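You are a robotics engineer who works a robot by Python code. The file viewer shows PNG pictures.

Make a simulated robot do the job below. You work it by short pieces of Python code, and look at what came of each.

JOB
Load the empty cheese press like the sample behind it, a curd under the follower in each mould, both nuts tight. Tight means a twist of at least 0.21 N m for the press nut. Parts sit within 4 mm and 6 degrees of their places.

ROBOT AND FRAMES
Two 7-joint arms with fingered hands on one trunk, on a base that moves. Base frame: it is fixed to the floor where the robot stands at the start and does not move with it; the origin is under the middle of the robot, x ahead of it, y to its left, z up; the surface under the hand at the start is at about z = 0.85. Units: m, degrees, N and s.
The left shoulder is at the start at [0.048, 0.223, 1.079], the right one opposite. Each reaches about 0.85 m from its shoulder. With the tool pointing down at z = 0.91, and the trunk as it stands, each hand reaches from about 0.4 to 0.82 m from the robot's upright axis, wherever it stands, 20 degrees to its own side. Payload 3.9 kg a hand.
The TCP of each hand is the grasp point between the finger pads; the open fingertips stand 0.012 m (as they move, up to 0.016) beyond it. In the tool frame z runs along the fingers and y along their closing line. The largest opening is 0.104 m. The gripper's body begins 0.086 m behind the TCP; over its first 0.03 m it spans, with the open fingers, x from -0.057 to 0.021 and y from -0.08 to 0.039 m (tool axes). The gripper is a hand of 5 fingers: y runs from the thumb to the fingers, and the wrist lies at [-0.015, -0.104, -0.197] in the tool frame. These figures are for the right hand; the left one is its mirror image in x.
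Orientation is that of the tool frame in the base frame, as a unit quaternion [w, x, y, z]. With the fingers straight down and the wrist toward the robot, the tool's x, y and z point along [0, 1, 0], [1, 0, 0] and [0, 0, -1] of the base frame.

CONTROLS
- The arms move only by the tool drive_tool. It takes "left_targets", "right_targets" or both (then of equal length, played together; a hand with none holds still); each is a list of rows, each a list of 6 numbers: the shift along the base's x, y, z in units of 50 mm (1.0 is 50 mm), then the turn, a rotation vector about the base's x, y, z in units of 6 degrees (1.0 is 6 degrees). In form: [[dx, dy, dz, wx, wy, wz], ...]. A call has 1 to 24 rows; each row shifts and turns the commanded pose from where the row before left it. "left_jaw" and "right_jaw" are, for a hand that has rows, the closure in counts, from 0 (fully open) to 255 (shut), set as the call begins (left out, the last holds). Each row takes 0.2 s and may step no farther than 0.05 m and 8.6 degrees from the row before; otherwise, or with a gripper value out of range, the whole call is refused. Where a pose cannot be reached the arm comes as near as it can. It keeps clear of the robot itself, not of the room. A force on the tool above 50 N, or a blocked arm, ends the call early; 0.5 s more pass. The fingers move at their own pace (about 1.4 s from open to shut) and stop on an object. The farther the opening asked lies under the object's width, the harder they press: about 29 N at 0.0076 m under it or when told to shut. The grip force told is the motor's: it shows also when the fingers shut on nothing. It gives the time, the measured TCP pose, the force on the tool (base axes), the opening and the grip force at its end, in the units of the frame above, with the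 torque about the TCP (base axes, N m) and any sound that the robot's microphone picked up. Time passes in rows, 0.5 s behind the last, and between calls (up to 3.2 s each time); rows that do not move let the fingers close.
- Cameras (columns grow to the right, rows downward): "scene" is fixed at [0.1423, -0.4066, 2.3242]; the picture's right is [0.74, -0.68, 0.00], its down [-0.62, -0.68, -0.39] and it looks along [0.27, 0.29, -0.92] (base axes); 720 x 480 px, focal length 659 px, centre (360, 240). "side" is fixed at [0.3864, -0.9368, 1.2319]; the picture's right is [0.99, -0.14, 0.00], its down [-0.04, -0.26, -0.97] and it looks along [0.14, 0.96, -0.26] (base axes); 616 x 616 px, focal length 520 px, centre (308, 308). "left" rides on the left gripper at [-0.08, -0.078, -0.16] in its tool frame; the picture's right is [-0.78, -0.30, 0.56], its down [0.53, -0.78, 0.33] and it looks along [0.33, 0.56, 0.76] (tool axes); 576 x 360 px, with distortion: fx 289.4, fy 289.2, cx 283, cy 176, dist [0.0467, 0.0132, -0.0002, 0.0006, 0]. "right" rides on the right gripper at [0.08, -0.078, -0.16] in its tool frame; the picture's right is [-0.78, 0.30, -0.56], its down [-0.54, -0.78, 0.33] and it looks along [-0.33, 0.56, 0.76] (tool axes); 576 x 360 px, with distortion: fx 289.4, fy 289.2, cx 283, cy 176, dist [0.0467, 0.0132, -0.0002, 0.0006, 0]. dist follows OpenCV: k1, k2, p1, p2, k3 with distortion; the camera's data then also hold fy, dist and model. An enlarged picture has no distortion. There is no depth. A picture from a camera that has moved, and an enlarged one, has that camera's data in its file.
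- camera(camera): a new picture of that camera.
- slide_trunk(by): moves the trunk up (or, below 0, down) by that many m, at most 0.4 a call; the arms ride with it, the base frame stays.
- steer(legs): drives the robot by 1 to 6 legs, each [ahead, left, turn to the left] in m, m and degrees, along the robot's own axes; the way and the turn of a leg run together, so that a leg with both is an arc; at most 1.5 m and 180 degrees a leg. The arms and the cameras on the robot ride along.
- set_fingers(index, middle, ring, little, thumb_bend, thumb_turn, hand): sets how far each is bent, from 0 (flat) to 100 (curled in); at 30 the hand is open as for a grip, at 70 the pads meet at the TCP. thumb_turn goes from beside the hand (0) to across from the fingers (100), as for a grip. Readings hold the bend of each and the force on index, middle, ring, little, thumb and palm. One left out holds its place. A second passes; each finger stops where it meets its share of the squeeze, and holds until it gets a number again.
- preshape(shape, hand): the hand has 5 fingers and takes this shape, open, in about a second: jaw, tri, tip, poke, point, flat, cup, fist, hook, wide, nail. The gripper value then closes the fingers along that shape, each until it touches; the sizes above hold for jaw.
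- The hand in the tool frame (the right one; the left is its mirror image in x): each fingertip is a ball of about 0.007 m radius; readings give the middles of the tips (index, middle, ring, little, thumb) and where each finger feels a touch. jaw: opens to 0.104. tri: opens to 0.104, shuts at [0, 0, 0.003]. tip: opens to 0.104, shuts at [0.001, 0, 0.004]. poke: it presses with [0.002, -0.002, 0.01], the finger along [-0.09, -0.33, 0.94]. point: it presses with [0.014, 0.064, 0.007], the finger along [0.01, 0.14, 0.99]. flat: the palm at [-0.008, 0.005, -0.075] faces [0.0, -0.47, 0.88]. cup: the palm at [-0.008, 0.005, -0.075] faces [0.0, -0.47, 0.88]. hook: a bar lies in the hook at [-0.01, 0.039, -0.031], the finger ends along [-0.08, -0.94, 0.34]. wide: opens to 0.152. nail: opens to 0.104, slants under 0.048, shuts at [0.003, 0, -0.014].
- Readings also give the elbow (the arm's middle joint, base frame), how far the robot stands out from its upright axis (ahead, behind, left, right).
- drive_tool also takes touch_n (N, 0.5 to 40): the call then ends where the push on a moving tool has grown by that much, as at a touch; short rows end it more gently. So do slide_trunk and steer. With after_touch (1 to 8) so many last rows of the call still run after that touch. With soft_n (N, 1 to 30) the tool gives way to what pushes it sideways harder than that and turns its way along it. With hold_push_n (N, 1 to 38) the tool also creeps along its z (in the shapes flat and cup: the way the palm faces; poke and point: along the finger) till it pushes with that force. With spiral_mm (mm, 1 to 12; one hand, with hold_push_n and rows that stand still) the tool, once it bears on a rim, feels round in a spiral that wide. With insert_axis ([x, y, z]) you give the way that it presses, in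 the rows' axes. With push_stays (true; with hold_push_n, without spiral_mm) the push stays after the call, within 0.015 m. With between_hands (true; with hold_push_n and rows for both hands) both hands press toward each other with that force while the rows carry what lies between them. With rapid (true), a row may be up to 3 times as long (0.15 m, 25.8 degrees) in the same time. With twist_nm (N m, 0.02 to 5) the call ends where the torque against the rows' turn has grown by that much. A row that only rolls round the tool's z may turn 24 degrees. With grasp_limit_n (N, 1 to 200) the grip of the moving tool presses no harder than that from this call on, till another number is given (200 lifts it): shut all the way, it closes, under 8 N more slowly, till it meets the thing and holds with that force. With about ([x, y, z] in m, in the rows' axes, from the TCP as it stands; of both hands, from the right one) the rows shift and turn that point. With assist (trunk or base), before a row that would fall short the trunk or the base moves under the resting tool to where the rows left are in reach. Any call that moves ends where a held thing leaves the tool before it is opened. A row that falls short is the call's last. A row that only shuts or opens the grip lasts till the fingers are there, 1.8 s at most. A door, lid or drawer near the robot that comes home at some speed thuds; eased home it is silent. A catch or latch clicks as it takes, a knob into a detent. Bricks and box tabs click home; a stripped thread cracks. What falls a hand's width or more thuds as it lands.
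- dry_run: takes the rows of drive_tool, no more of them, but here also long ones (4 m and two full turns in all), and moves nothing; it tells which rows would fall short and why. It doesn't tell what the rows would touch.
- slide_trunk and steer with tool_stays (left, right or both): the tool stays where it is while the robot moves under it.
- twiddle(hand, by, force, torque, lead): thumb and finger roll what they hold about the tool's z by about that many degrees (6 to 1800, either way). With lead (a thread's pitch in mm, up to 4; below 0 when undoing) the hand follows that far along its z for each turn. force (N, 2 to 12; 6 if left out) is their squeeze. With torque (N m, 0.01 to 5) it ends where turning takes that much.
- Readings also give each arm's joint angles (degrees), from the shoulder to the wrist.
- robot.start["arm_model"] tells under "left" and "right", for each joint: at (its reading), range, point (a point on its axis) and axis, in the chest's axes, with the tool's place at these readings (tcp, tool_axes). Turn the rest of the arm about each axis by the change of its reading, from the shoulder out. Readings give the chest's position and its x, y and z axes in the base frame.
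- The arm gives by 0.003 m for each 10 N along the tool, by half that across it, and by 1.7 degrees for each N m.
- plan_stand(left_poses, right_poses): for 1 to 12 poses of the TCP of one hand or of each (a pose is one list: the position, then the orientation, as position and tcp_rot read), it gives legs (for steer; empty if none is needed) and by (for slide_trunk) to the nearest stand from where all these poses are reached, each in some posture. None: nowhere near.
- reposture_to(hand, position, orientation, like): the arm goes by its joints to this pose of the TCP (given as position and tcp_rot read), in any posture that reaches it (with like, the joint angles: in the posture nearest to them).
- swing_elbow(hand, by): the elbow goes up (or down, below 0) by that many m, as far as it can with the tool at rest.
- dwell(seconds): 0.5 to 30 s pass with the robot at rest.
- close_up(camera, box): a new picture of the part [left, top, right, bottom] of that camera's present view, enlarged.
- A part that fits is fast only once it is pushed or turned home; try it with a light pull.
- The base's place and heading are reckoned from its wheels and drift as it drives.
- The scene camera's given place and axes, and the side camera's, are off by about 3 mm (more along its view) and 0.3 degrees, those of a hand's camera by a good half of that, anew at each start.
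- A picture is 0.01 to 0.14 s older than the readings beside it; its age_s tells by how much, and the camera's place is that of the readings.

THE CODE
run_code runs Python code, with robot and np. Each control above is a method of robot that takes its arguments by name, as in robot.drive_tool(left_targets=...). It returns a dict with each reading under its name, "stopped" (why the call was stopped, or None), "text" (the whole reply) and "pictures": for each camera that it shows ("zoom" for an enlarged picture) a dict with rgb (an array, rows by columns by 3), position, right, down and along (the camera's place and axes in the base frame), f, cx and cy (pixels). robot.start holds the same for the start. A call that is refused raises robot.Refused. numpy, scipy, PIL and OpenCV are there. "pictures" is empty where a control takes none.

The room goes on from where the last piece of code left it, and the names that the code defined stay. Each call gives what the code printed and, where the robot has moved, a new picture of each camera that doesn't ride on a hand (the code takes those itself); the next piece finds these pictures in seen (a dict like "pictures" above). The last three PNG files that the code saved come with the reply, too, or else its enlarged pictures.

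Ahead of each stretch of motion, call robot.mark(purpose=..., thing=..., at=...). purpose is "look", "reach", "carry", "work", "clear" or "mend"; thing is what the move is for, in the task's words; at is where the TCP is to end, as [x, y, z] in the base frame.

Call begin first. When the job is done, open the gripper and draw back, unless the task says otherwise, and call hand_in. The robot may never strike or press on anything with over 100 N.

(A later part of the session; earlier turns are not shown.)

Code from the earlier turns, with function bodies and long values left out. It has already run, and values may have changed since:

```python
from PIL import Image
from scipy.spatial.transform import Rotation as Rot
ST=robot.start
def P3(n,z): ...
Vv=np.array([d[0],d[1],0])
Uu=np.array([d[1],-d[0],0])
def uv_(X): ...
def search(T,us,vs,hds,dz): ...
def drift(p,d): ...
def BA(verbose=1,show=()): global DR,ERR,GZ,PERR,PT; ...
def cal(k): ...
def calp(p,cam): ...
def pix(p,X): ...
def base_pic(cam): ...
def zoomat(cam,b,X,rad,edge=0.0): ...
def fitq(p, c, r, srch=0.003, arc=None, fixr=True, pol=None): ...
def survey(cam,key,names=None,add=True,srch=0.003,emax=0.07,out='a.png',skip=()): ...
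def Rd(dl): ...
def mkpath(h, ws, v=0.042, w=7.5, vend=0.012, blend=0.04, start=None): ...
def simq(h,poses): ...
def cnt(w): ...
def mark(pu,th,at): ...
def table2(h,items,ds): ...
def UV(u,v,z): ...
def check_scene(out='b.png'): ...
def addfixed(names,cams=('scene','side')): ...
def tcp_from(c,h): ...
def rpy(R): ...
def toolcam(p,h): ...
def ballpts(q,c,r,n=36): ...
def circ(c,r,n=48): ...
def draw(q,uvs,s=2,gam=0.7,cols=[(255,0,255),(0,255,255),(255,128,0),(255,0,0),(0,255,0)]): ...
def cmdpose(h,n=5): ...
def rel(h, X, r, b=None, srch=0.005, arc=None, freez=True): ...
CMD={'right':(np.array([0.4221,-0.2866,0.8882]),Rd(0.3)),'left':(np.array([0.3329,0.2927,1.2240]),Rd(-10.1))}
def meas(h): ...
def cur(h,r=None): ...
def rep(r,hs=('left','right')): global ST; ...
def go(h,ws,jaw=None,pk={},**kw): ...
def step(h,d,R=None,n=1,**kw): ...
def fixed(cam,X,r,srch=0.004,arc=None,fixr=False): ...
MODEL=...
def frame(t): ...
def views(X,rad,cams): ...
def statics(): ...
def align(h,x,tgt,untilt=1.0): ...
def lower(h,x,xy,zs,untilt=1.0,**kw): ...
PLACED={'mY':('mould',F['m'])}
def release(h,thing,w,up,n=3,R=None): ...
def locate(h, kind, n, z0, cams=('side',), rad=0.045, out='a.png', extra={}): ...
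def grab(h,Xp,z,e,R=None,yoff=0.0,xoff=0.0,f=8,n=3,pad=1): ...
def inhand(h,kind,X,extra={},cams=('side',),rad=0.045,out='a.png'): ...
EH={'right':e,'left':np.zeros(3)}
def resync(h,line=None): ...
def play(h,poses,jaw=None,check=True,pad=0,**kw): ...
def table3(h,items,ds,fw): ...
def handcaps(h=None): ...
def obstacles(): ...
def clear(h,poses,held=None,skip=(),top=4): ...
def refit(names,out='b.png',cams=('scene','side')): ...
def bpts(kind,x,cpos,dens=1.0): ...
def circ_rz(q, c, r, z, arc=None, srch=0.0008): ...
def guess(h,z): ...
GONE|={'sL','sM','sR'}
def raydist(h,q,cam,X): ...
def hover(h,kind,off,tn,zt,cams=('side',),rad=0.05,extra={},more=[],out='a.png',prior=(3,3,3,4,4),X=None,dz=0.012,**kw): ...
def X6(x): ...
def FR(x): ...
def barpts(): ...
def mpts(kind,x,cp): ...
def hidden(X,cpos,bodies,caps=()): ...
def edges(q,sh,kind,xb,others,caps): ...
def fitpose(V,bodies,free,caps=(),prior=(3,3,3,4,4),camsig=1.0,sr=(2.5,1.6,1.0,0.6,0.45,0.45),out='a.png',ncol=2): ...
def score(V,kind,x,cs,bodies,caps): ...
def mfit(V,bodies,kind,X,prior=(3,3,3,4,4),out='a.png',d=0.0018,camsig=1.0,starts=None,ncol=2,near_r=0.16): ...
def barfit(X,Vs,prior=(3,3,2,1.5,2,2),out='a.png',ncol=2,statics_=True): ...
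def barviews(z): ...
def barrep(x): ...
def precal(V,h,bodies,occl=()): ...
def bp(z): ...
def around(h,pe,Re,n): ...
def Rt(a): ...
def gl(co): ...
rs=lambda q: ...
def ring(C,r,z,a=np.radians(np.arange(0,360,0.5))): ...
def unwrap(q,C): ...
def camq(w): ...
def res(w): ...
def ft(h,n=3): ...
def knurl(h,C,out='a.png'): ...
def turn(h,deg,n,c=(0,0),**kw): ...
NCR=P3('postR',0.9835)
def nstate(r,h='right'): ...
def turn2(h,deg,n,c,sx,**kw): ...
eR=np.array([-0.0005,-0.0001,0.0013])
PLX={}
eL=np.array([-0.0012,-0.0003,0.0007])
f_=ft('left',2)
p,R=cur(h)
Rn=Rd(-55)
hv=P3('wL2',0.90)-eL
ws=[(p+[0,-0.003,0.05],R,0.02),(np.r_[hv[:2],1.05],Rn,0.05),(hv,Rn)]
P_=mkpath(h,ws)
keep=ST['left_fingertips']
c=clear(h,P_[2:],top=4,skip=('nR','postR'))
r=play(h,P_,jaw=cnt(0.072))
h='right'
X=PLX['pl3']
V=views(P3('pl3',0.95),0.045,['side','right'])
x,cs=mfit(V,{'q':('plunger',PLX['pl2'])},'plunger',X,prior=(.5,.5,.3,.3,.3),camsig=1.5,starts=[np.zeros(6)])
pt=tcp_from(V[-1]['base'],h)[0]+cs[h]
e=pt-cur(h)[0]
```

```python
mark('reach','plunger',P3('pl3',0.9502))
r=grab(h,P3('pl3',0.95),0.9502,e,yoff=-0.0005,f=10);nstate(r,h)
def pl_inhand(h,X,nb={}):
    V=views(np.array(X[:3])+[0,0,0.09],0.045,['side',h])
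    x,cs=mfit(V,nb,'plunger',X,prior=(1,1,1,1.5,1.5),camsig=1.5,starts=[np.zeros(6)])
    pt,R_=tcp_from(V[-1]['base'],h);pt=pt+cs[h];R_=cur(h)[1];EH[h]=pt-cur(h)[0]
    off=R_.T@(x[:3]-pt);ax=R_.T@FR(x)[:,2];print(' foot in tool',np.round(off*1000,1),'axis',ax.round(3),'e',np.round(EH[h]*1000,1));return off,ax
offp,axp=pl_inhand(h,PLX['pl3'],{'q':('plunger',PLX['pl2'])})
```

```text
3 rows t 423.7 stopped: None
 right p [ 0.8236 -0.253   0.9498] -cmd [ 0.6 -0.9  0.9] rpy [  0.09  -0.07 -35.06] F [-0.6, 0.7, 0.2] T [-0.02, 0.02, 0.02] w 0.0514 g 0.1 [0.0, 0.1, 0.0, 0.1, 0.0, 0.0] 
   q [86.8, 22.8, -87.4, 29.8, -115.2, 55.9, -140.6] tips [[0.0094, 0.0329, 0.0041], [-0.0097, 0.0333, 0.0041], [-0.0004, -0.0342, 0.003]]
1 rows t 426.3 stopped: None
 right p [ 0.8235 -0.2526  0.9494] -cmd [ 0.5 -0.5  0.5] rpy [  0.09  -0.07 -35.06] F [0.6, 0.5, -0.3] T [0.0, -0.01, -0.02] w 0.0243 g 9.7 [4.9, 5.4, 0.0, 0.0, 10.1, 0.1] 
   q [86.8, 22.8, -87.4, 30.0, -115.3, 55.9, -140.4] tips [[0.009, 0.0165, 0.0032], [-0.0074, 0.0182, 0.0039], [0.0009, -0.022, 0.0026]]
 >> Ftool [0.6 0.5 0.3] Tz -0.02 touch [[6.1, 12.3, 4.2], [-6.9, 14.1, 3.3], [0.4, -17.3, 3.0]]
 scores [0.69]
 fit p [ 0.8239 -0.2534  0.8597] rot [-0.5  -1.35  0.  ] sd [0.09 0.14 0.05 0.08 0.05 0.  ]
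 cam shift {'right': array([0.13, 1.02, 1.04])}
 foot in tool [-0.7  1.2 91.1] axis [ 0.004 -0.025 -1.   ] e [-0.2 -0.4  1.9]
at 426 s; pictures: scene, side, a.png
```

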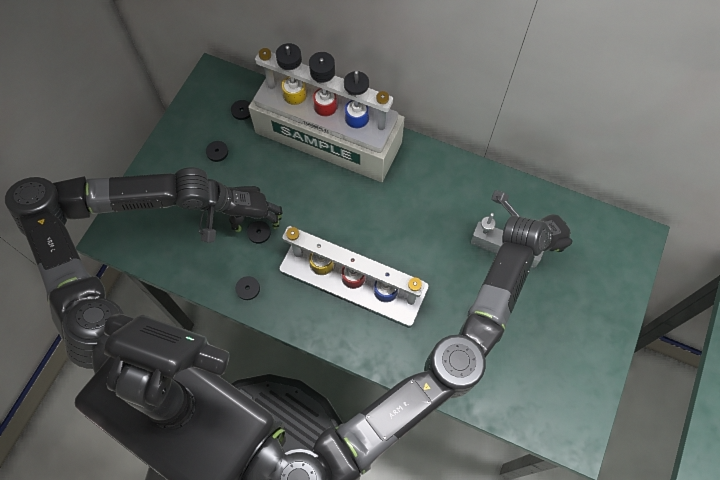

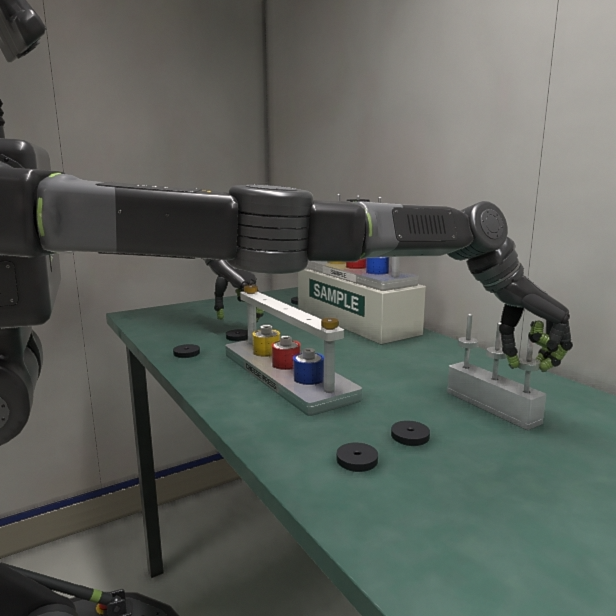

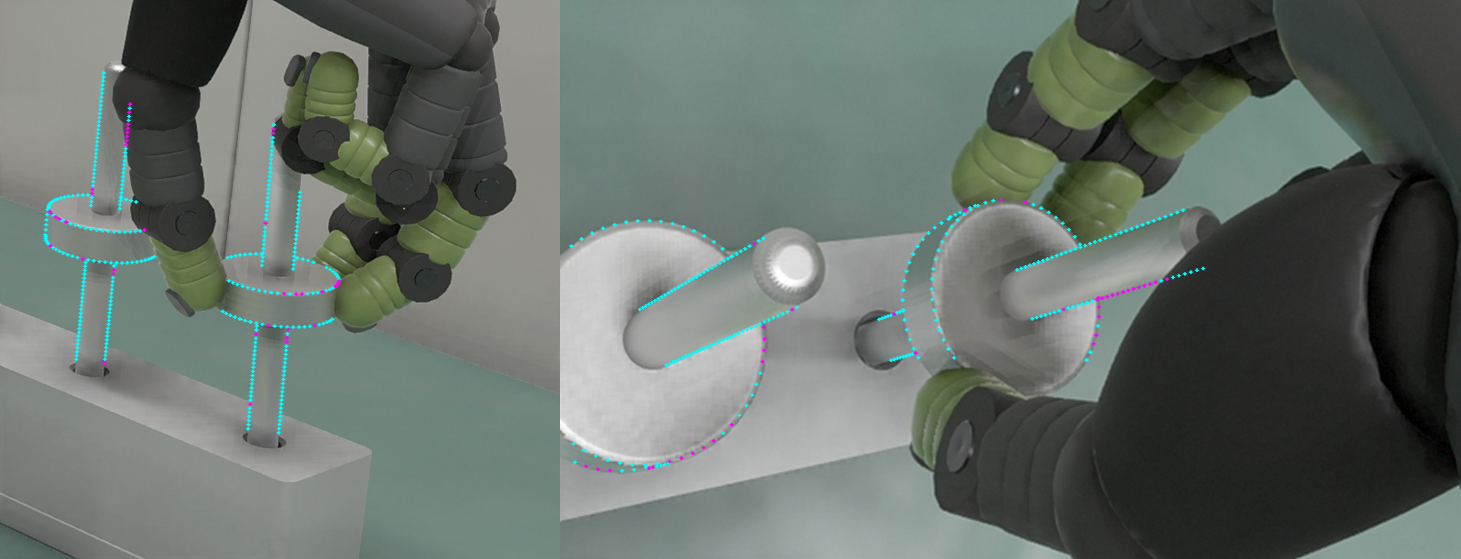

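```python
GONE.add('pl3')
refit_bar=barfit(PLACED['bar'][1],views([P3('postL',0.98)-0.02*Vv,P3('postR',0.98)+0.02*Vv],0.04,['scene'])+views([P3('postL',0.98),P3('postR',0.98)],0.04,['side']),prior=(1,1,.3,.3,.3,.5),out='b.png')[0]
barrep(refit_bar);PLACED['bar']=('bar',refit_bar)
xb_=refit_bar;HOLE={n_:xb_[:3]+FR(xb_)@(s*0.082*Vv+np.array([0,0,0.014])) for n_,s in[('sL',1),('sM',0),('sR',-1)]}
SOCK={'sL':PLACED['fY'][1][:3],'sM':PLACED['fR'][1][:3],'sR':PLACED['fB'][1][:3]}
for n_ in HOLE:print(n_,HOLE[n_],np.round(uv_(SOCK[n_]-HOLE[n_])*1000,1))
def pl_path(h,off,ax,tn,dl,zf):
    p,R=cur(h);Rg=Rd(dl);a=Rg@ax;Rg=Rot.from_rotvec(np.cross(a,[0,0,1])).as_matrix()@Rg
    tg=np.r_[HOLE[tn][:2],zf]-Rg@off-eR
    ws=[(p+[0,0,0.085],R,0.028),(tg+0.06*Uu-0.07*Vv+[0,0,0.018],Rd(dl-6),0.06),(tg+[0,0,0.014],Rg,0.014),(tg,Rg)]
    P_=mkpath(h,ws,vend=0.008);c=clear(h,P_[3:],held=([0,0,0],[0,0,off[2]+0.004],0.004),top=4)
    return P_,c,tg
P_,c,tg=pl_path(h,offp,axp,'sL',5,0.9837+0.012);print(len(P_),[np.round(uv_(a[0]),3) for a in P_[:6]])
```

```text
scores [1.43, 1.43, 1.43, 1.43, 1.43, 1.43, 1.43, 1.43, 1.43]
 fit p [ 0.4777 -0.0109  0.9697] rot [ 0.15 -0.35  0.01] sd [0.02 0.03 0.02 0.02 0.05 0.01]
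  postL hole foot - stud top (u,v,z mm) [  0.37   0.69 -28.03]
  postR hole foot - stud top (u,v,z mm) [  0.19   0.74 -27.99]
  tilt about u,v [-0.01 -0.38]
sL [0.4447 0.0642 0.9837] [  0.5  -1.8 -79.9]
sM [ 0.4776 -0.011   0.9837] [ -0.5  -1.1 -79.9]
sR [ 0.5105 -0.0861  0.9837] [ -1.   -0.3 -80. ]
 clearance [('rack', 0, 'held', 0), ('pl2c', 4, 'held', 0), ('bar', 7, 'held', 13), ('pl2', 16, 'held', 0)] margins ((28, 6), np.float64(0.0002))
17 [array([ 0.653, -0.561,  0.967]), array([ 0.653, -0.561,  1.002]), array([ 0.646, -0.544,  1.036]), array([ 0.63 , -0.506,  1.044]), array([ 0.614, -0.469,  1.051]), array([ 0.598, -0.431,  1.058])]
at 426 s; pictures: b.png
```

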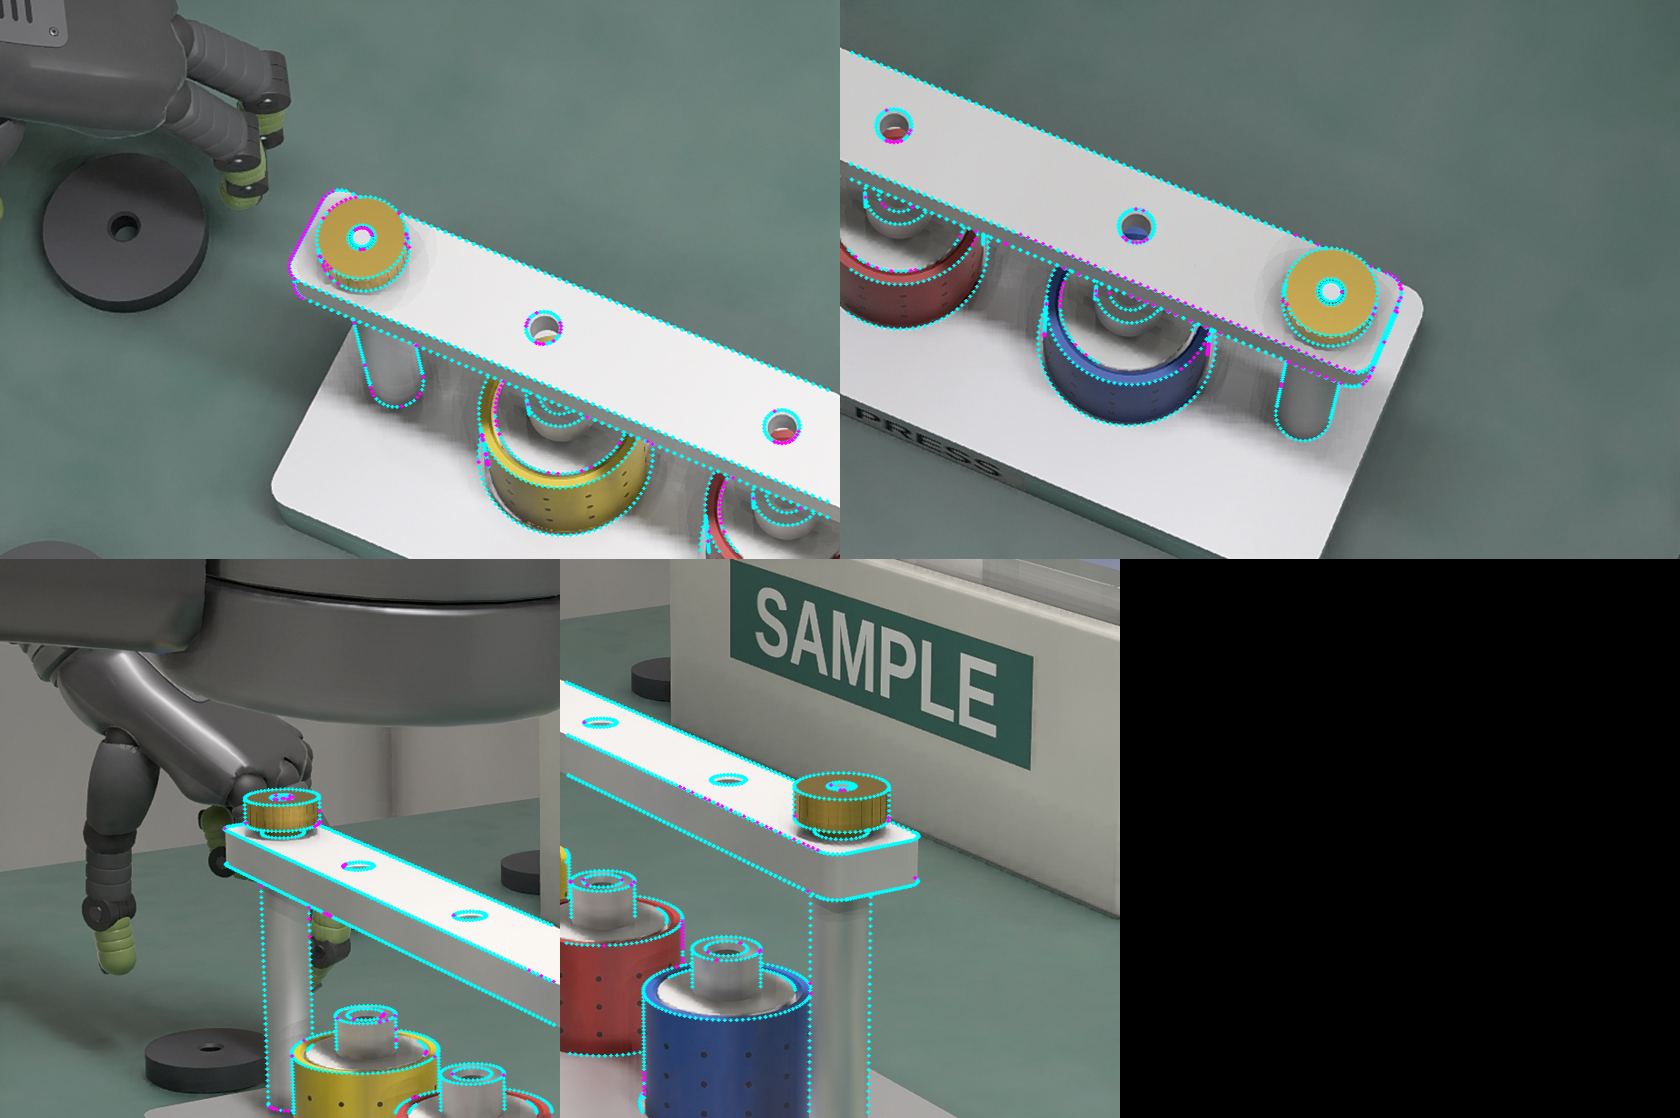

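```python
def pl_path(h,off,ax,tn,dl,zf):
    p,R=cur(h);Rg=Rd(dl);a=Rg@ax;Rg=Rot.from_rotvec(np.cross(a,[0,0,1])).as_matrix()@Rg
    tg=np.r_[HOLE[tn][:2],zf]-Rg@off-eR
    P0=[(p+[0,0,z],R) for z in(0.007,0.02,0.038,0.06)]
    ws=[(p+[0,0,0.10],R,0.028),(p-0.07*Uu+0.03*Vv+[0,0,0.14],Rd(rpy(R)[2]*0.7),0.05),(tg+0.05*Uu-0.04*Vv+[0,0,0.02],Rd(dl-5),0.05),(tg+[0,0,0.016],Rg,0.014),(tg,Rg)]
    P_=P0+mkpath(h,ws,vend=0.008,start=P0[-1])
    keep=CMD[h];CMD[h]=P0[-1];c=clear(h,P_[4:],held=([0,0,0],[0,0,off[2]+0.004],0.004),top=4);CMD[h]=keep
    return P_,c,tg
P_,c,tg=pl_path(h,offp,axp,'sL',5,0.9837+0.012);print(len(P_),[np.round(uv_(a[0]),3) for a in P_[3:9]])
assert c>0.005
mark('carry','plunger',tg-[0,0,0.084])
r=play(h,P_)
MODEL['plungerF']={'solid':[(4,0,137),(16,82.3,92.3)],'circ':[(15.8,92.1),(15.8,82.5)],'side':[(4,3,81),(4,94,135),(16,83.3,91.3)]}
def pl_hover(h,off,ax,tn,out='a.png'):
    p,R=cur(h);a=R@ax;X=np.r_[p+R@off+eR,np.cross([0,0,1],a)]
    V=views([X[:3]+[0,0,0.06]],0.06,['side'])+views([X[:3]+[0,0,0.01],X[:3]+[0,0,0.075]],0.035,[h])+views([X[:3]+[0,0,0.01]],0.04,['scene'])
    x,cs=mfit(V,{**statics(),**PLACED},'plungerF',X,prior=(2,2,1.5,1.5,1.5),out=out,camsig=1.2)
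    pt=tcp_from(V[1]['base'],h)[0]+cs[h];EH[h]=pt-p
    print(' foot - hole',np.round((x[:3]-HOLE[tn])*1000,2),'in tool',np.round(R.T@(x[:3]-pt)*1000,1),'e',np.round(EH[h]*1000,1));return x
x=pl_hover(h,offp,axp,'sL')
```

```text
clearance [('bar', 7, 'held', 16), ('rack', 20, 'held', 0), ('pl2c', 36, 'held', 1), ('pl2', 39, 'hand', 0)] margins ((28, 6), np.float64(0.0003))
21 [array([ 0.653, -0.561,  1.009]), array([ 0.653, -0.561,  1.026]), array([ 0.639, -0.554,  1.056]), array([ 0.607, -0.539,  1.075]), array([ 0.581, -0.511,  1.088]), array([ 0.568, -0.473,  1.091])]
21 rows t 431.8 stopped: None
 right p [0.446  0.0639 1.0863] -cmd [ 0.  -1.2  0.8] rpy [0.25 1.61 5.21] F [0.1, -0.1, -1.0] T [0.0, 0.01, -0.03] w 0.0225 g 10.3 [5.0, 4.8, 0.0, 0.0, 9.4, 0.0] 
   q [102.0, 15.3, -84.0, 105.4, -112.1, 86.3, -104.6] tips [[0.009, 0.0165, 0.0032], [-0.0089, 0.0177, 0.0051], [0.0013, -0.0219, 0.0022]]
 scores [1.16, 1.15, 1.15, 1.15, 0.93, 0.93, 0.89, 0.82, 0.5]
 fit p [0.4448 0.0632 0.995 ] rot [-0.58 -0.34 -0.  ] sd [0.06 0.05 0.05 0.03 0.04 0.  ]
 cam shift {'right': array([ 1.05, -0.2 ,  0.53])}
 foot - hole [ 0.05 -1.02 11.3 ] in tool [-1.1  1.  91.1] e [-0.5 -0.7  0.5]
at 432 s; pictures: scene, side, a.png
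```

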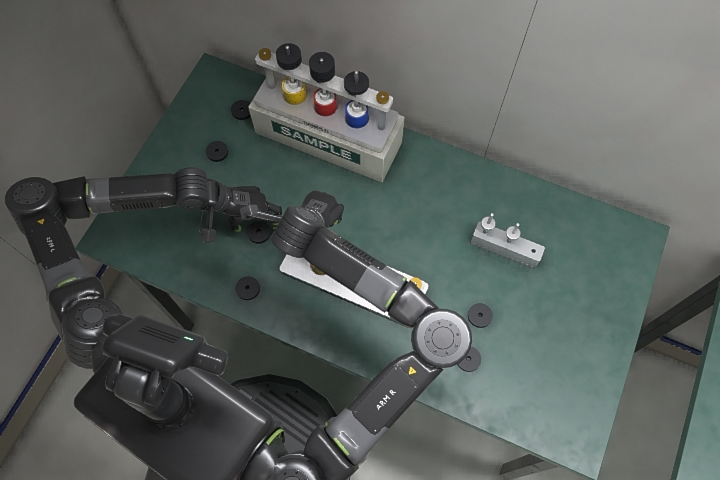

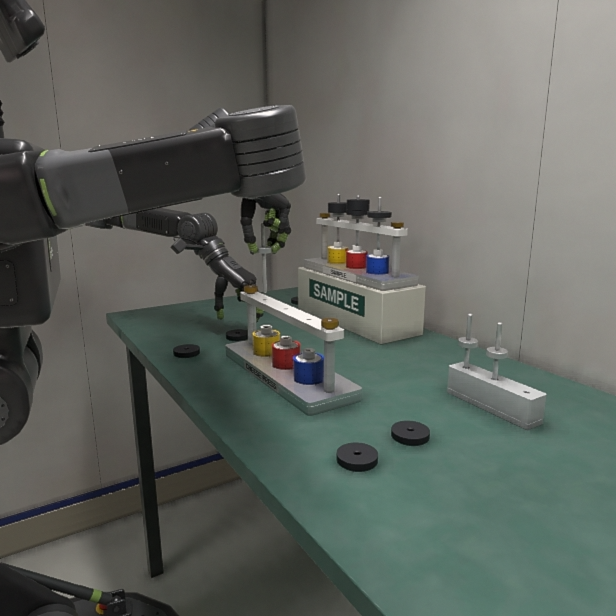

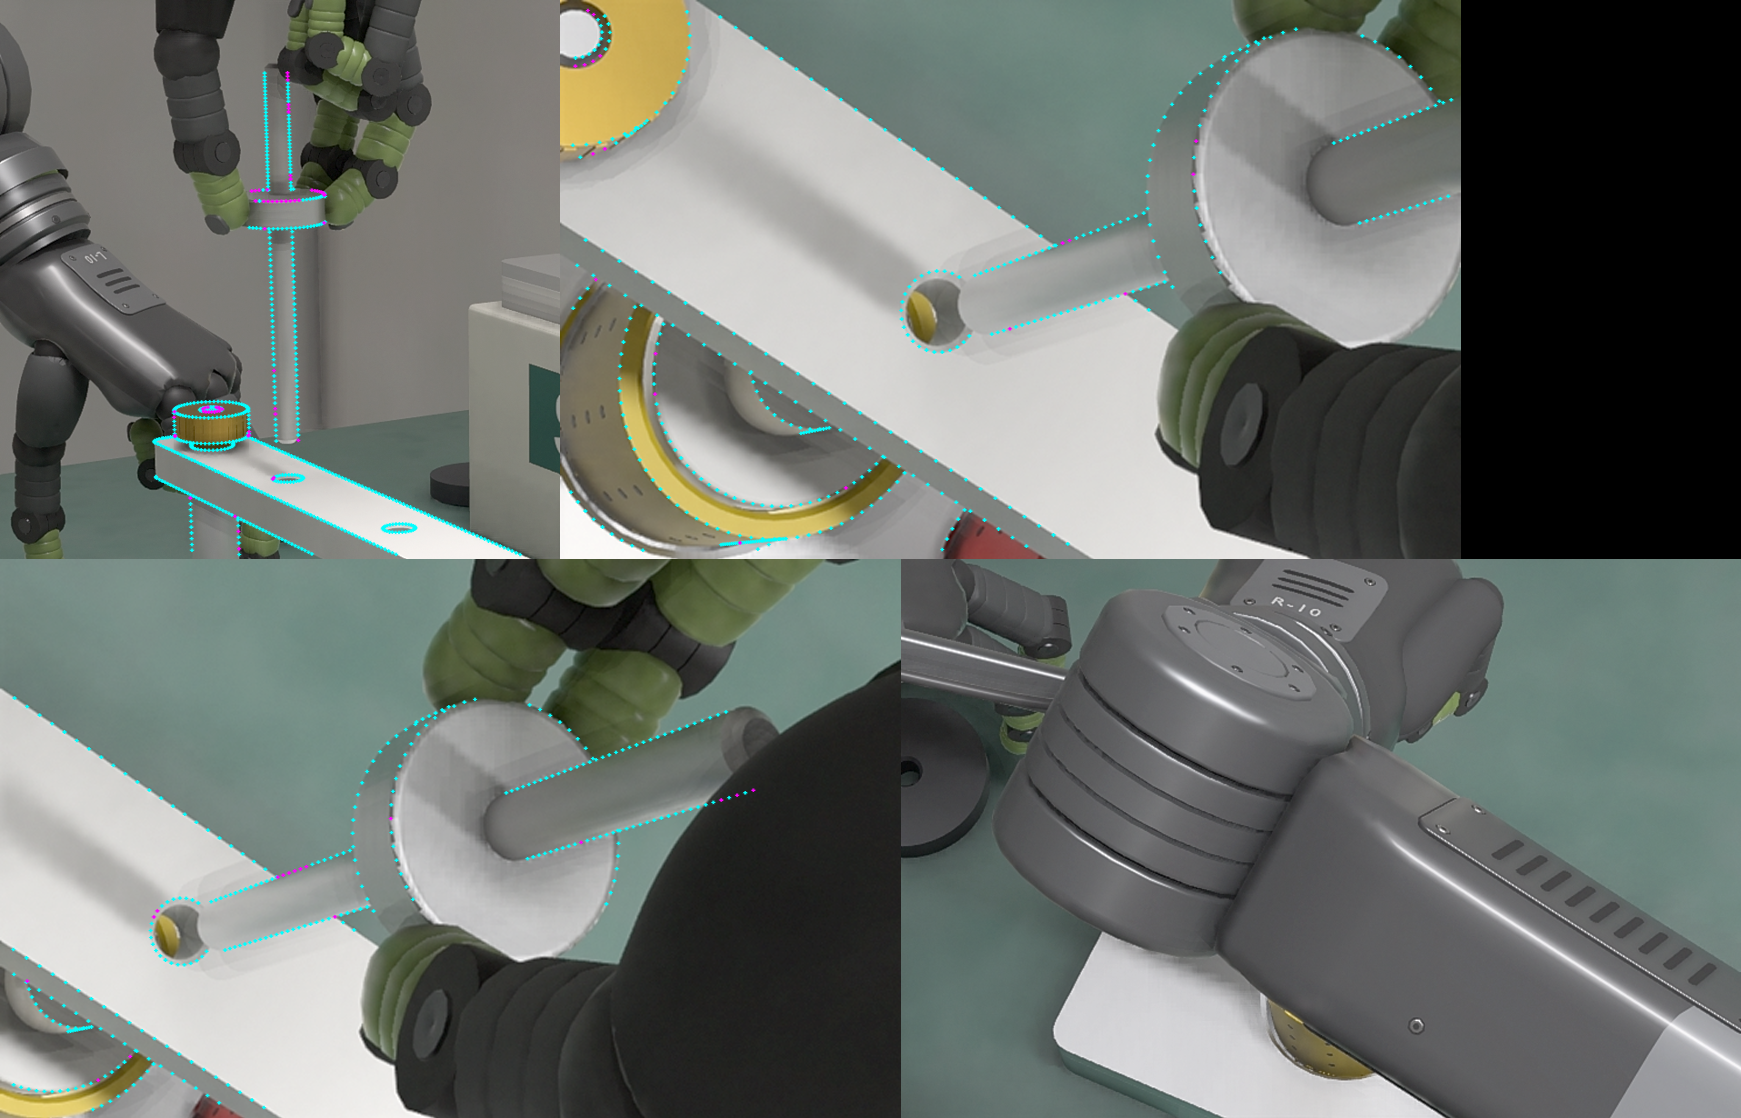

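```python
def pl_insert(h,x,tn,zs=(0.990,0.985,0.980,0.974,0.966,0.956,0.946,0.937,0.930,0.924,0.919,0.915,0.912,0.910,0.908),k=0.6,**kw):
    p,R=cur(h);A=HOLE[tn]-[0,0,0.007];d=np.r_[k*(SOCK[tn][:2]-A[:2]),0.925-A[2]];up=-d/np.linalg.norm(d)
    a=FR(x)[:,2];D=Rot.from_rotvec(np.cross(a,up)).as_matrix()
    return play(h,[(A+d*(z-A[2])/d[2]+D@(p-x[:3]),D@R) for z in zs],touch_n=3,**kw)
def pl_check(h,tn,out='a.png'):
    p,R=cur(h);X=np.r_[SOCK[tn][:2],0.912,0,0,0];X[2]=(p+R@offp+eR)[2]
    V=views([X[:3]+[0,0,0.06]],0.06,['side'])+views([X[:3]+[0,0,0.07]],0.045,[h])
    x,cs=mfit(V,{**statics(),**PLACED},'plungerF',X,prior=(2,2,2,2,2),out=out,camsig=1.2)
    print(' foot - socket xy',np.round((x[:2]-SOCK[tn][:2])*1000,1),'collar bottom',round(x[2]+0.0823,4));return x
r=pl_insert(h,x,'sL')
x=pl_check(h,'sL')
```

```text
15 rows t 436.4 stopped: stopped in row 15 (right hand): the force on the tool changed by as much as was asked; the commanded pose now lies on the row's line, as far along as the tool got
  > stopped in row 15 (right hand): the force on the tool changed by as much as was asked; the commanded pose now lies on the row's line, as far along as the tool got
 right p [0.4476 0.0654 1.0013] -cmd [ 1.4 -0.2  2.8] rpy [-0.42  1.61  5.2 ] F [0.8, -0.2, 0.0] T [-0.02, -0.02, -0.01] w 0.0236 g 9.8 [5.1, 5.5, 0.0, 0.0, 10.2, 0.0] 
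   q [94.6, 15.2, -91.5, 107.5, -122.3, 81.5, -99.9] tips [[0.009, 0.0165, 0.0032], [-0.0089, 0.0177, 0.0051], [0.0003, -0.0226, 0.0028]]
  resync on line right dry [0.4467 0.065  1.0001] -> [0.4461 0.0656 1.0001]
 scores [1.3, 1.3, 1.3, 1.19, 1.1, 0.99, 0.96, 0.9, 0.7]
 fit p [0.4439 0.064  0.9114] rot [-0.26  0.84 -0.  ] sd [0.07 0.2  0.05 0.11 0.04 0.  ]
 cam shift {'right': array([ 0.32, -0.  ,  0.56])}
 foot - socket xy [-2.   1.3] collar bottom 0.9937
at 436 s; pictures: scene, side, a.png
```

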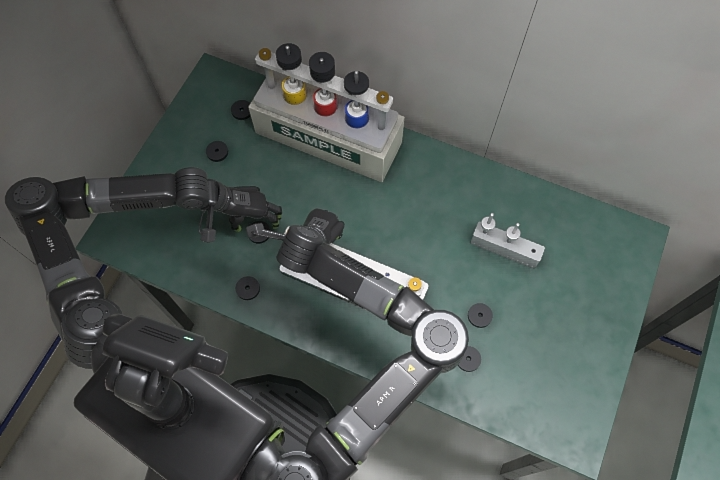

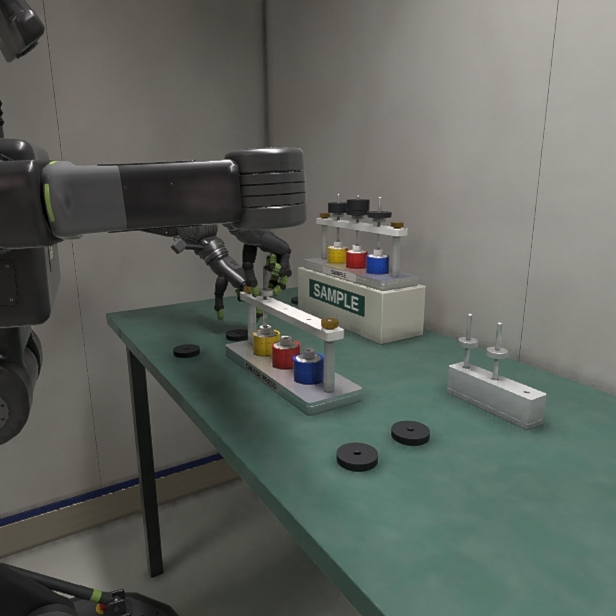

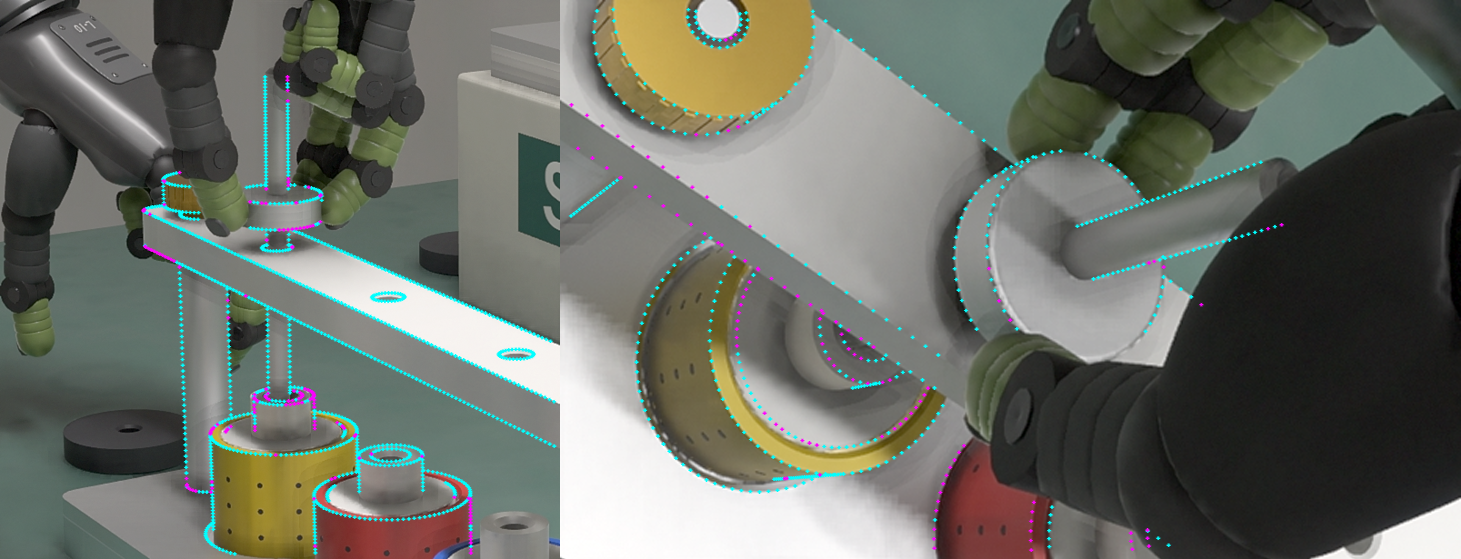

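```python
PLACED['pY']=('plungerF',x)
def with_open(h,w,fn):
    keep=ST[h+'_fingertips'];sx=1 if h=='right' else -1;y=w/2+0.007
    ST[h+'_fingertips']=[[sx*0.009,y,0.004],[-sx*0.009,y,0.004],keep[2],keep[3],[0,-y-0.001,0.003]]
    try:return fn()
    finally:ST[h+'_fingertips']=keep
def to_pl(h,n_,dl):
    p,R=cur(h);Rn=Rd(dl);hv=P3(n_,0.982)-eR
    ws=[(p+[0,0,0.095],Rd(rpy(R)[2]),0.025),(np.r_[hv[:2],1.06],Rn,0.04),(hv,Rn)]
    P_=[(p,R)]+mkpath(h,ws);c=with_open(h,0.052,lambda:clear(h,P_[2:],top=4));print([np.round(uv_(a[0]),3) for a in P_[1:6]])
    return P_,c
def pl_locate(h,n_,nb={}):
    V=views(P3(n_,0.95),0.045,['side',h])
    x,cs=mfit(V,nb,'plunger',PLX[n_],prior=(.5,.5,.3,.3,.3),camsig=1.5,starts=[np.zeros(6)])
    pt=tcp_from(V[-1]['base'],h)[0]+cs[h];e=pt-cur(h)[0];C=x[:3]+FR(x)@[0,0,0.0873];print(' e',np.round(e*1000,1),'collar moved',np.round((C-P3(n_,0.9467))*1000,1));return C,e
P_,c=to_pl(h,'pl2',-32)
assert c>0.003
mark('clear','plunger',cur(h)[0]+[0,0,0.09]);mark('reach','plunger',P3('pl2',0.9502))
r=play(h,P_,jaw=cnt(0.052))
C,e=pl_locate(h,'pl2',{'q':('plunger',PLX['pl1'])})
```

```text
clearance [('pY1', 15, 'hand', 0), ('pY0', 18, 'hand', 0), ('pl2', 21, 'hand', 15), ('pl2c', 22, 'hand', 15)] margins ((29, 6), np.float64(0.0001))
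[array([ 0.435, -0.119,  1.017]), array([ 0.435, -0.119,  1.051]), array([ 0.438, -0.124,  1.089]), array([ 0.457, -0.158,  1.092]), array([ 0.477, -0.192,  1.088])]
18 rows t 441.6 stopped: None
 right p [ 0.7984 -0.1989  0.9799] -cmd [-1.5 -1.  -0.8] rpy [ -0.35   0.3  -31.73] F [-0.8, 0.0, -0.1] T [-0.01, -0.04, 0.02] w 0.0517 g 0.1 [0.0, 0.0, 0.1, 0.0, 0.0, 0.0] 
   q [90.2, 24.5, -89.4, 43.4, -117.1, 62.2, -132.7] tips [[0.0089, 0.033, 0.0045], [-0.0076, 0.0328, 0.0043], [0.0004, -0.0338, 0.0025]]
 scores [1.22]
 fit p [ 0.7994 -0.1981  0.8595] rot [ 0.01 -0.03  0.  ] sd [0.08 0.13 0.05 0.07 0.05 0.  ]
 cam shift {'right': array([-0.68,  1.24,  0.25])}
 e [-1.4 -1.5  0.8] collar moved [-0.1 -0.1  0.1]
at 442 s; pictures: scene, side, a.png
```

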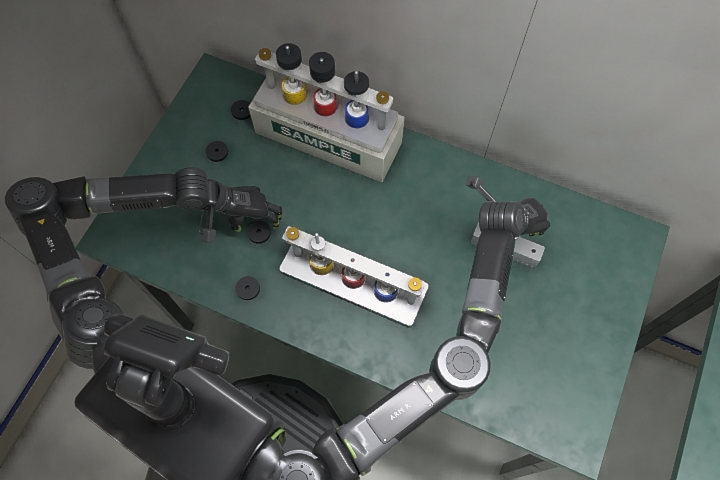

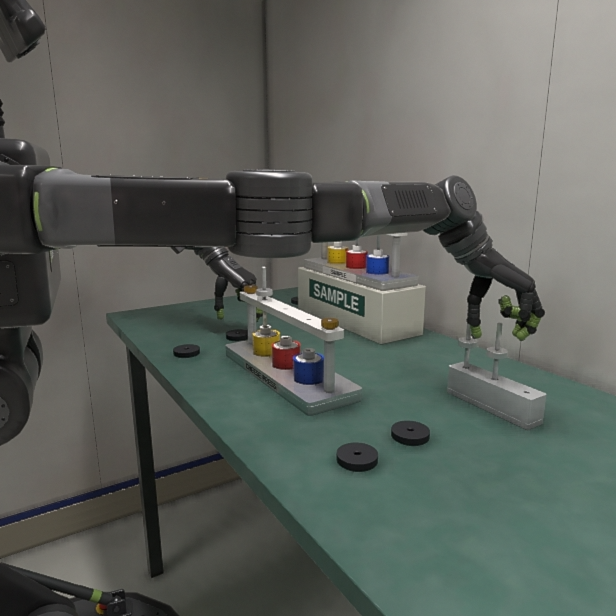

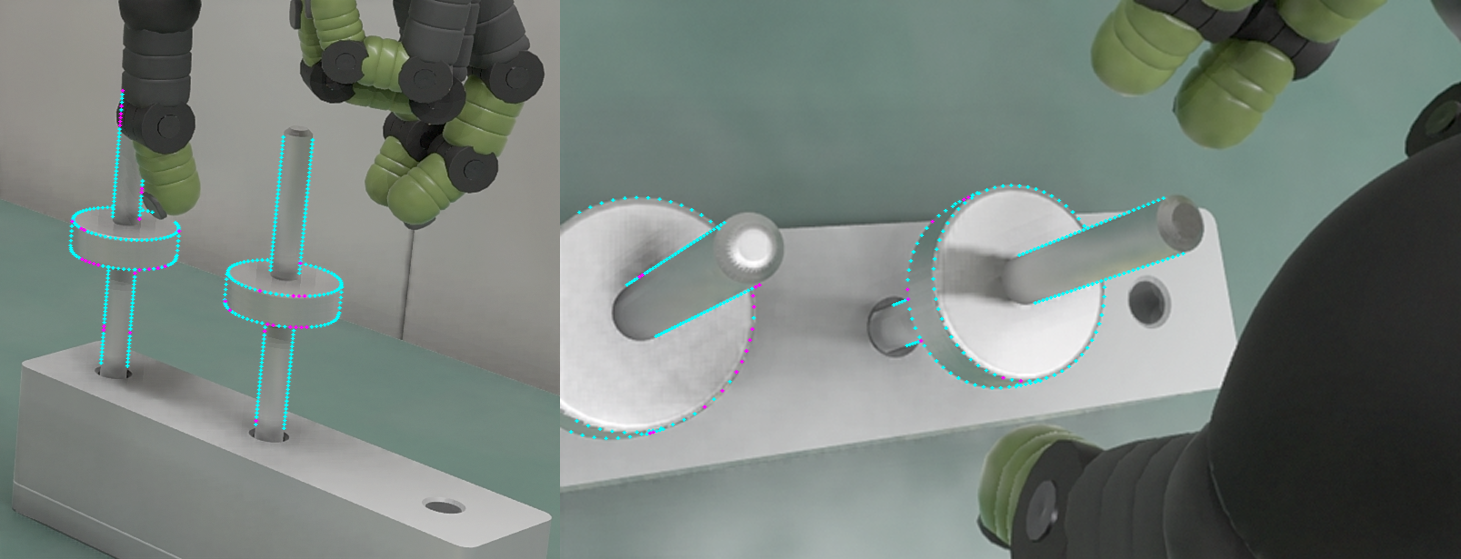

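```python
r=grab(h,C,0.9502,0.7*e+0.3*np.array([-0.0003,-0.0004,0.0014]),yoff=0.0007,f=10);nstate(r,h)
offp,axp=pl_inhand(h,PLX['pl2'],{'q':('plunger',PLX['pl1'])})
Image.open('a.png').save('c.png')
T_=r.get('right_touch');assert T_ and all(T_[i] is not None for i in(0,1,4)) and np.hypot(*axp[:2])<0.05
GONE.add('pl2')
P_,c,tg=pl_path(h,offp,axp,'sM',5,0.9837+0.008)
assert c>0.002
mark('carry','plunger',tg-[0,0,0.08])
r=play(h,P_)
x=pl_hover(h,offp,axp,'sM')
```

```text
3 rows t 442.9 stopped: None
 right p [ 0.8011 -0.1983  0.948 ] -cmd [ 0.  -1.3 -1.2] rpy [ -0.35   0.3  -31.73] F [-0.3, 0.3, 0.0] T [0.03, -0.01, -0.02] w 0.0517 g 0.0 [0.1, 0.0, 0.0, 0.0, 0.1, 0.0] 
   q [87.5, 23.4, -90.0, 41.4, -117.8, 59.1, -132.1] tips [[0.0089, 0.033, 0.0045], [-0.0076, 0.0328, 0.0043], [0.0004, -0.0338, 0.0025]]
1 rows t 444.6 stopped: None
 right p [ 0.8011 -0.1982  0.948 ] -cmd [ 0.  -1.2 -1.2] rpy [ -0.35   0.3  -31.73] F [-0.4, 0.4, 0.4] T [0.01, -0.03, -0.03] w 0.0237 g 10.2 [4.6, 4.3, 0.0, 0.0, 8.9, 0.0] 
   q [87.5, 23.4, -90.0, 41.4, -117.9, 59.1, -132.0] tips [[0.0092, 0.0172, 0.0045], [-0.0084, 0.0177, 0.0036], [0.0003, -0.0219, 0.0027]]
 >> Ftool [ 0.3 -0.5 -0.4] Tz -0.03 touch [[6.9, 12.7, 4.4], [-7.5, 13.9, 3.4], [-0.4, -17.0, 2.9]]
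 scores [1.05]
 fit p [ 0.7993 -0.1982  0.8596] rot [ 0.19 -0.54  0.  ] sd [0.1  0.15 0.05 0.09 0.06 0.  ]
 cam shift {'right': array([-0.75,  0.63,  0.87])}
 foot in tool [-0.8 -0.6 91.7] axis [-0.005 -0.009 -1.   ] e [-1.1 -0.5  2.1]
 clearance [('bar', 3, 'held', 13), ('rack', 20, 'held', 0), ('pl1c', 36, 'held', 1), ('pl1', 41, 'hand', 0)] margins ((31, 6), np.float64(0.0003))
18 rows t 448.6 stopped: None
 right p [ 0.4782 -0.0098  1.0803] -cmd [-0.5 -0.6 -1.8] rpy [-0.27  0.91  5.31] F [0.9, -0.3, -2.0] T [0.04, 0.0, -0.03] w 0.0236 g 10.1 [5.4, 4.7, 0.0, 0.0, 9.6, 0.0] 
   q [101.5, 29.2, -84.5, 112.5, -111.8, 83.0, -110.7] tips [[0.0092, 0.0172, 0.0045], [-0.0087, 0.0176, 0.0033], [0.0003, -0.0219, 0.0027]]
 scores [1.11, 1.11, 1.11, 1.11, 1.11, 1.1, 0.69, 0.65, 0.44]
 fit p [ 0.4776 -0.0134  0.9917] rot [-0.87 -0.52 -0.  ] sd [0.05 0.05 0.05 0.03 0.03 0.  ]
 cam shift {'right': array([ 0.52, -0.8 ,  1.15])}
 foot - hole [-0.03 -2.49  8.  ] in tool [-1.7 -1.1 91.9] e [-0.5 -1.5  1.5]
at 449 s; pictures: scene, side, c.png, a.png
```

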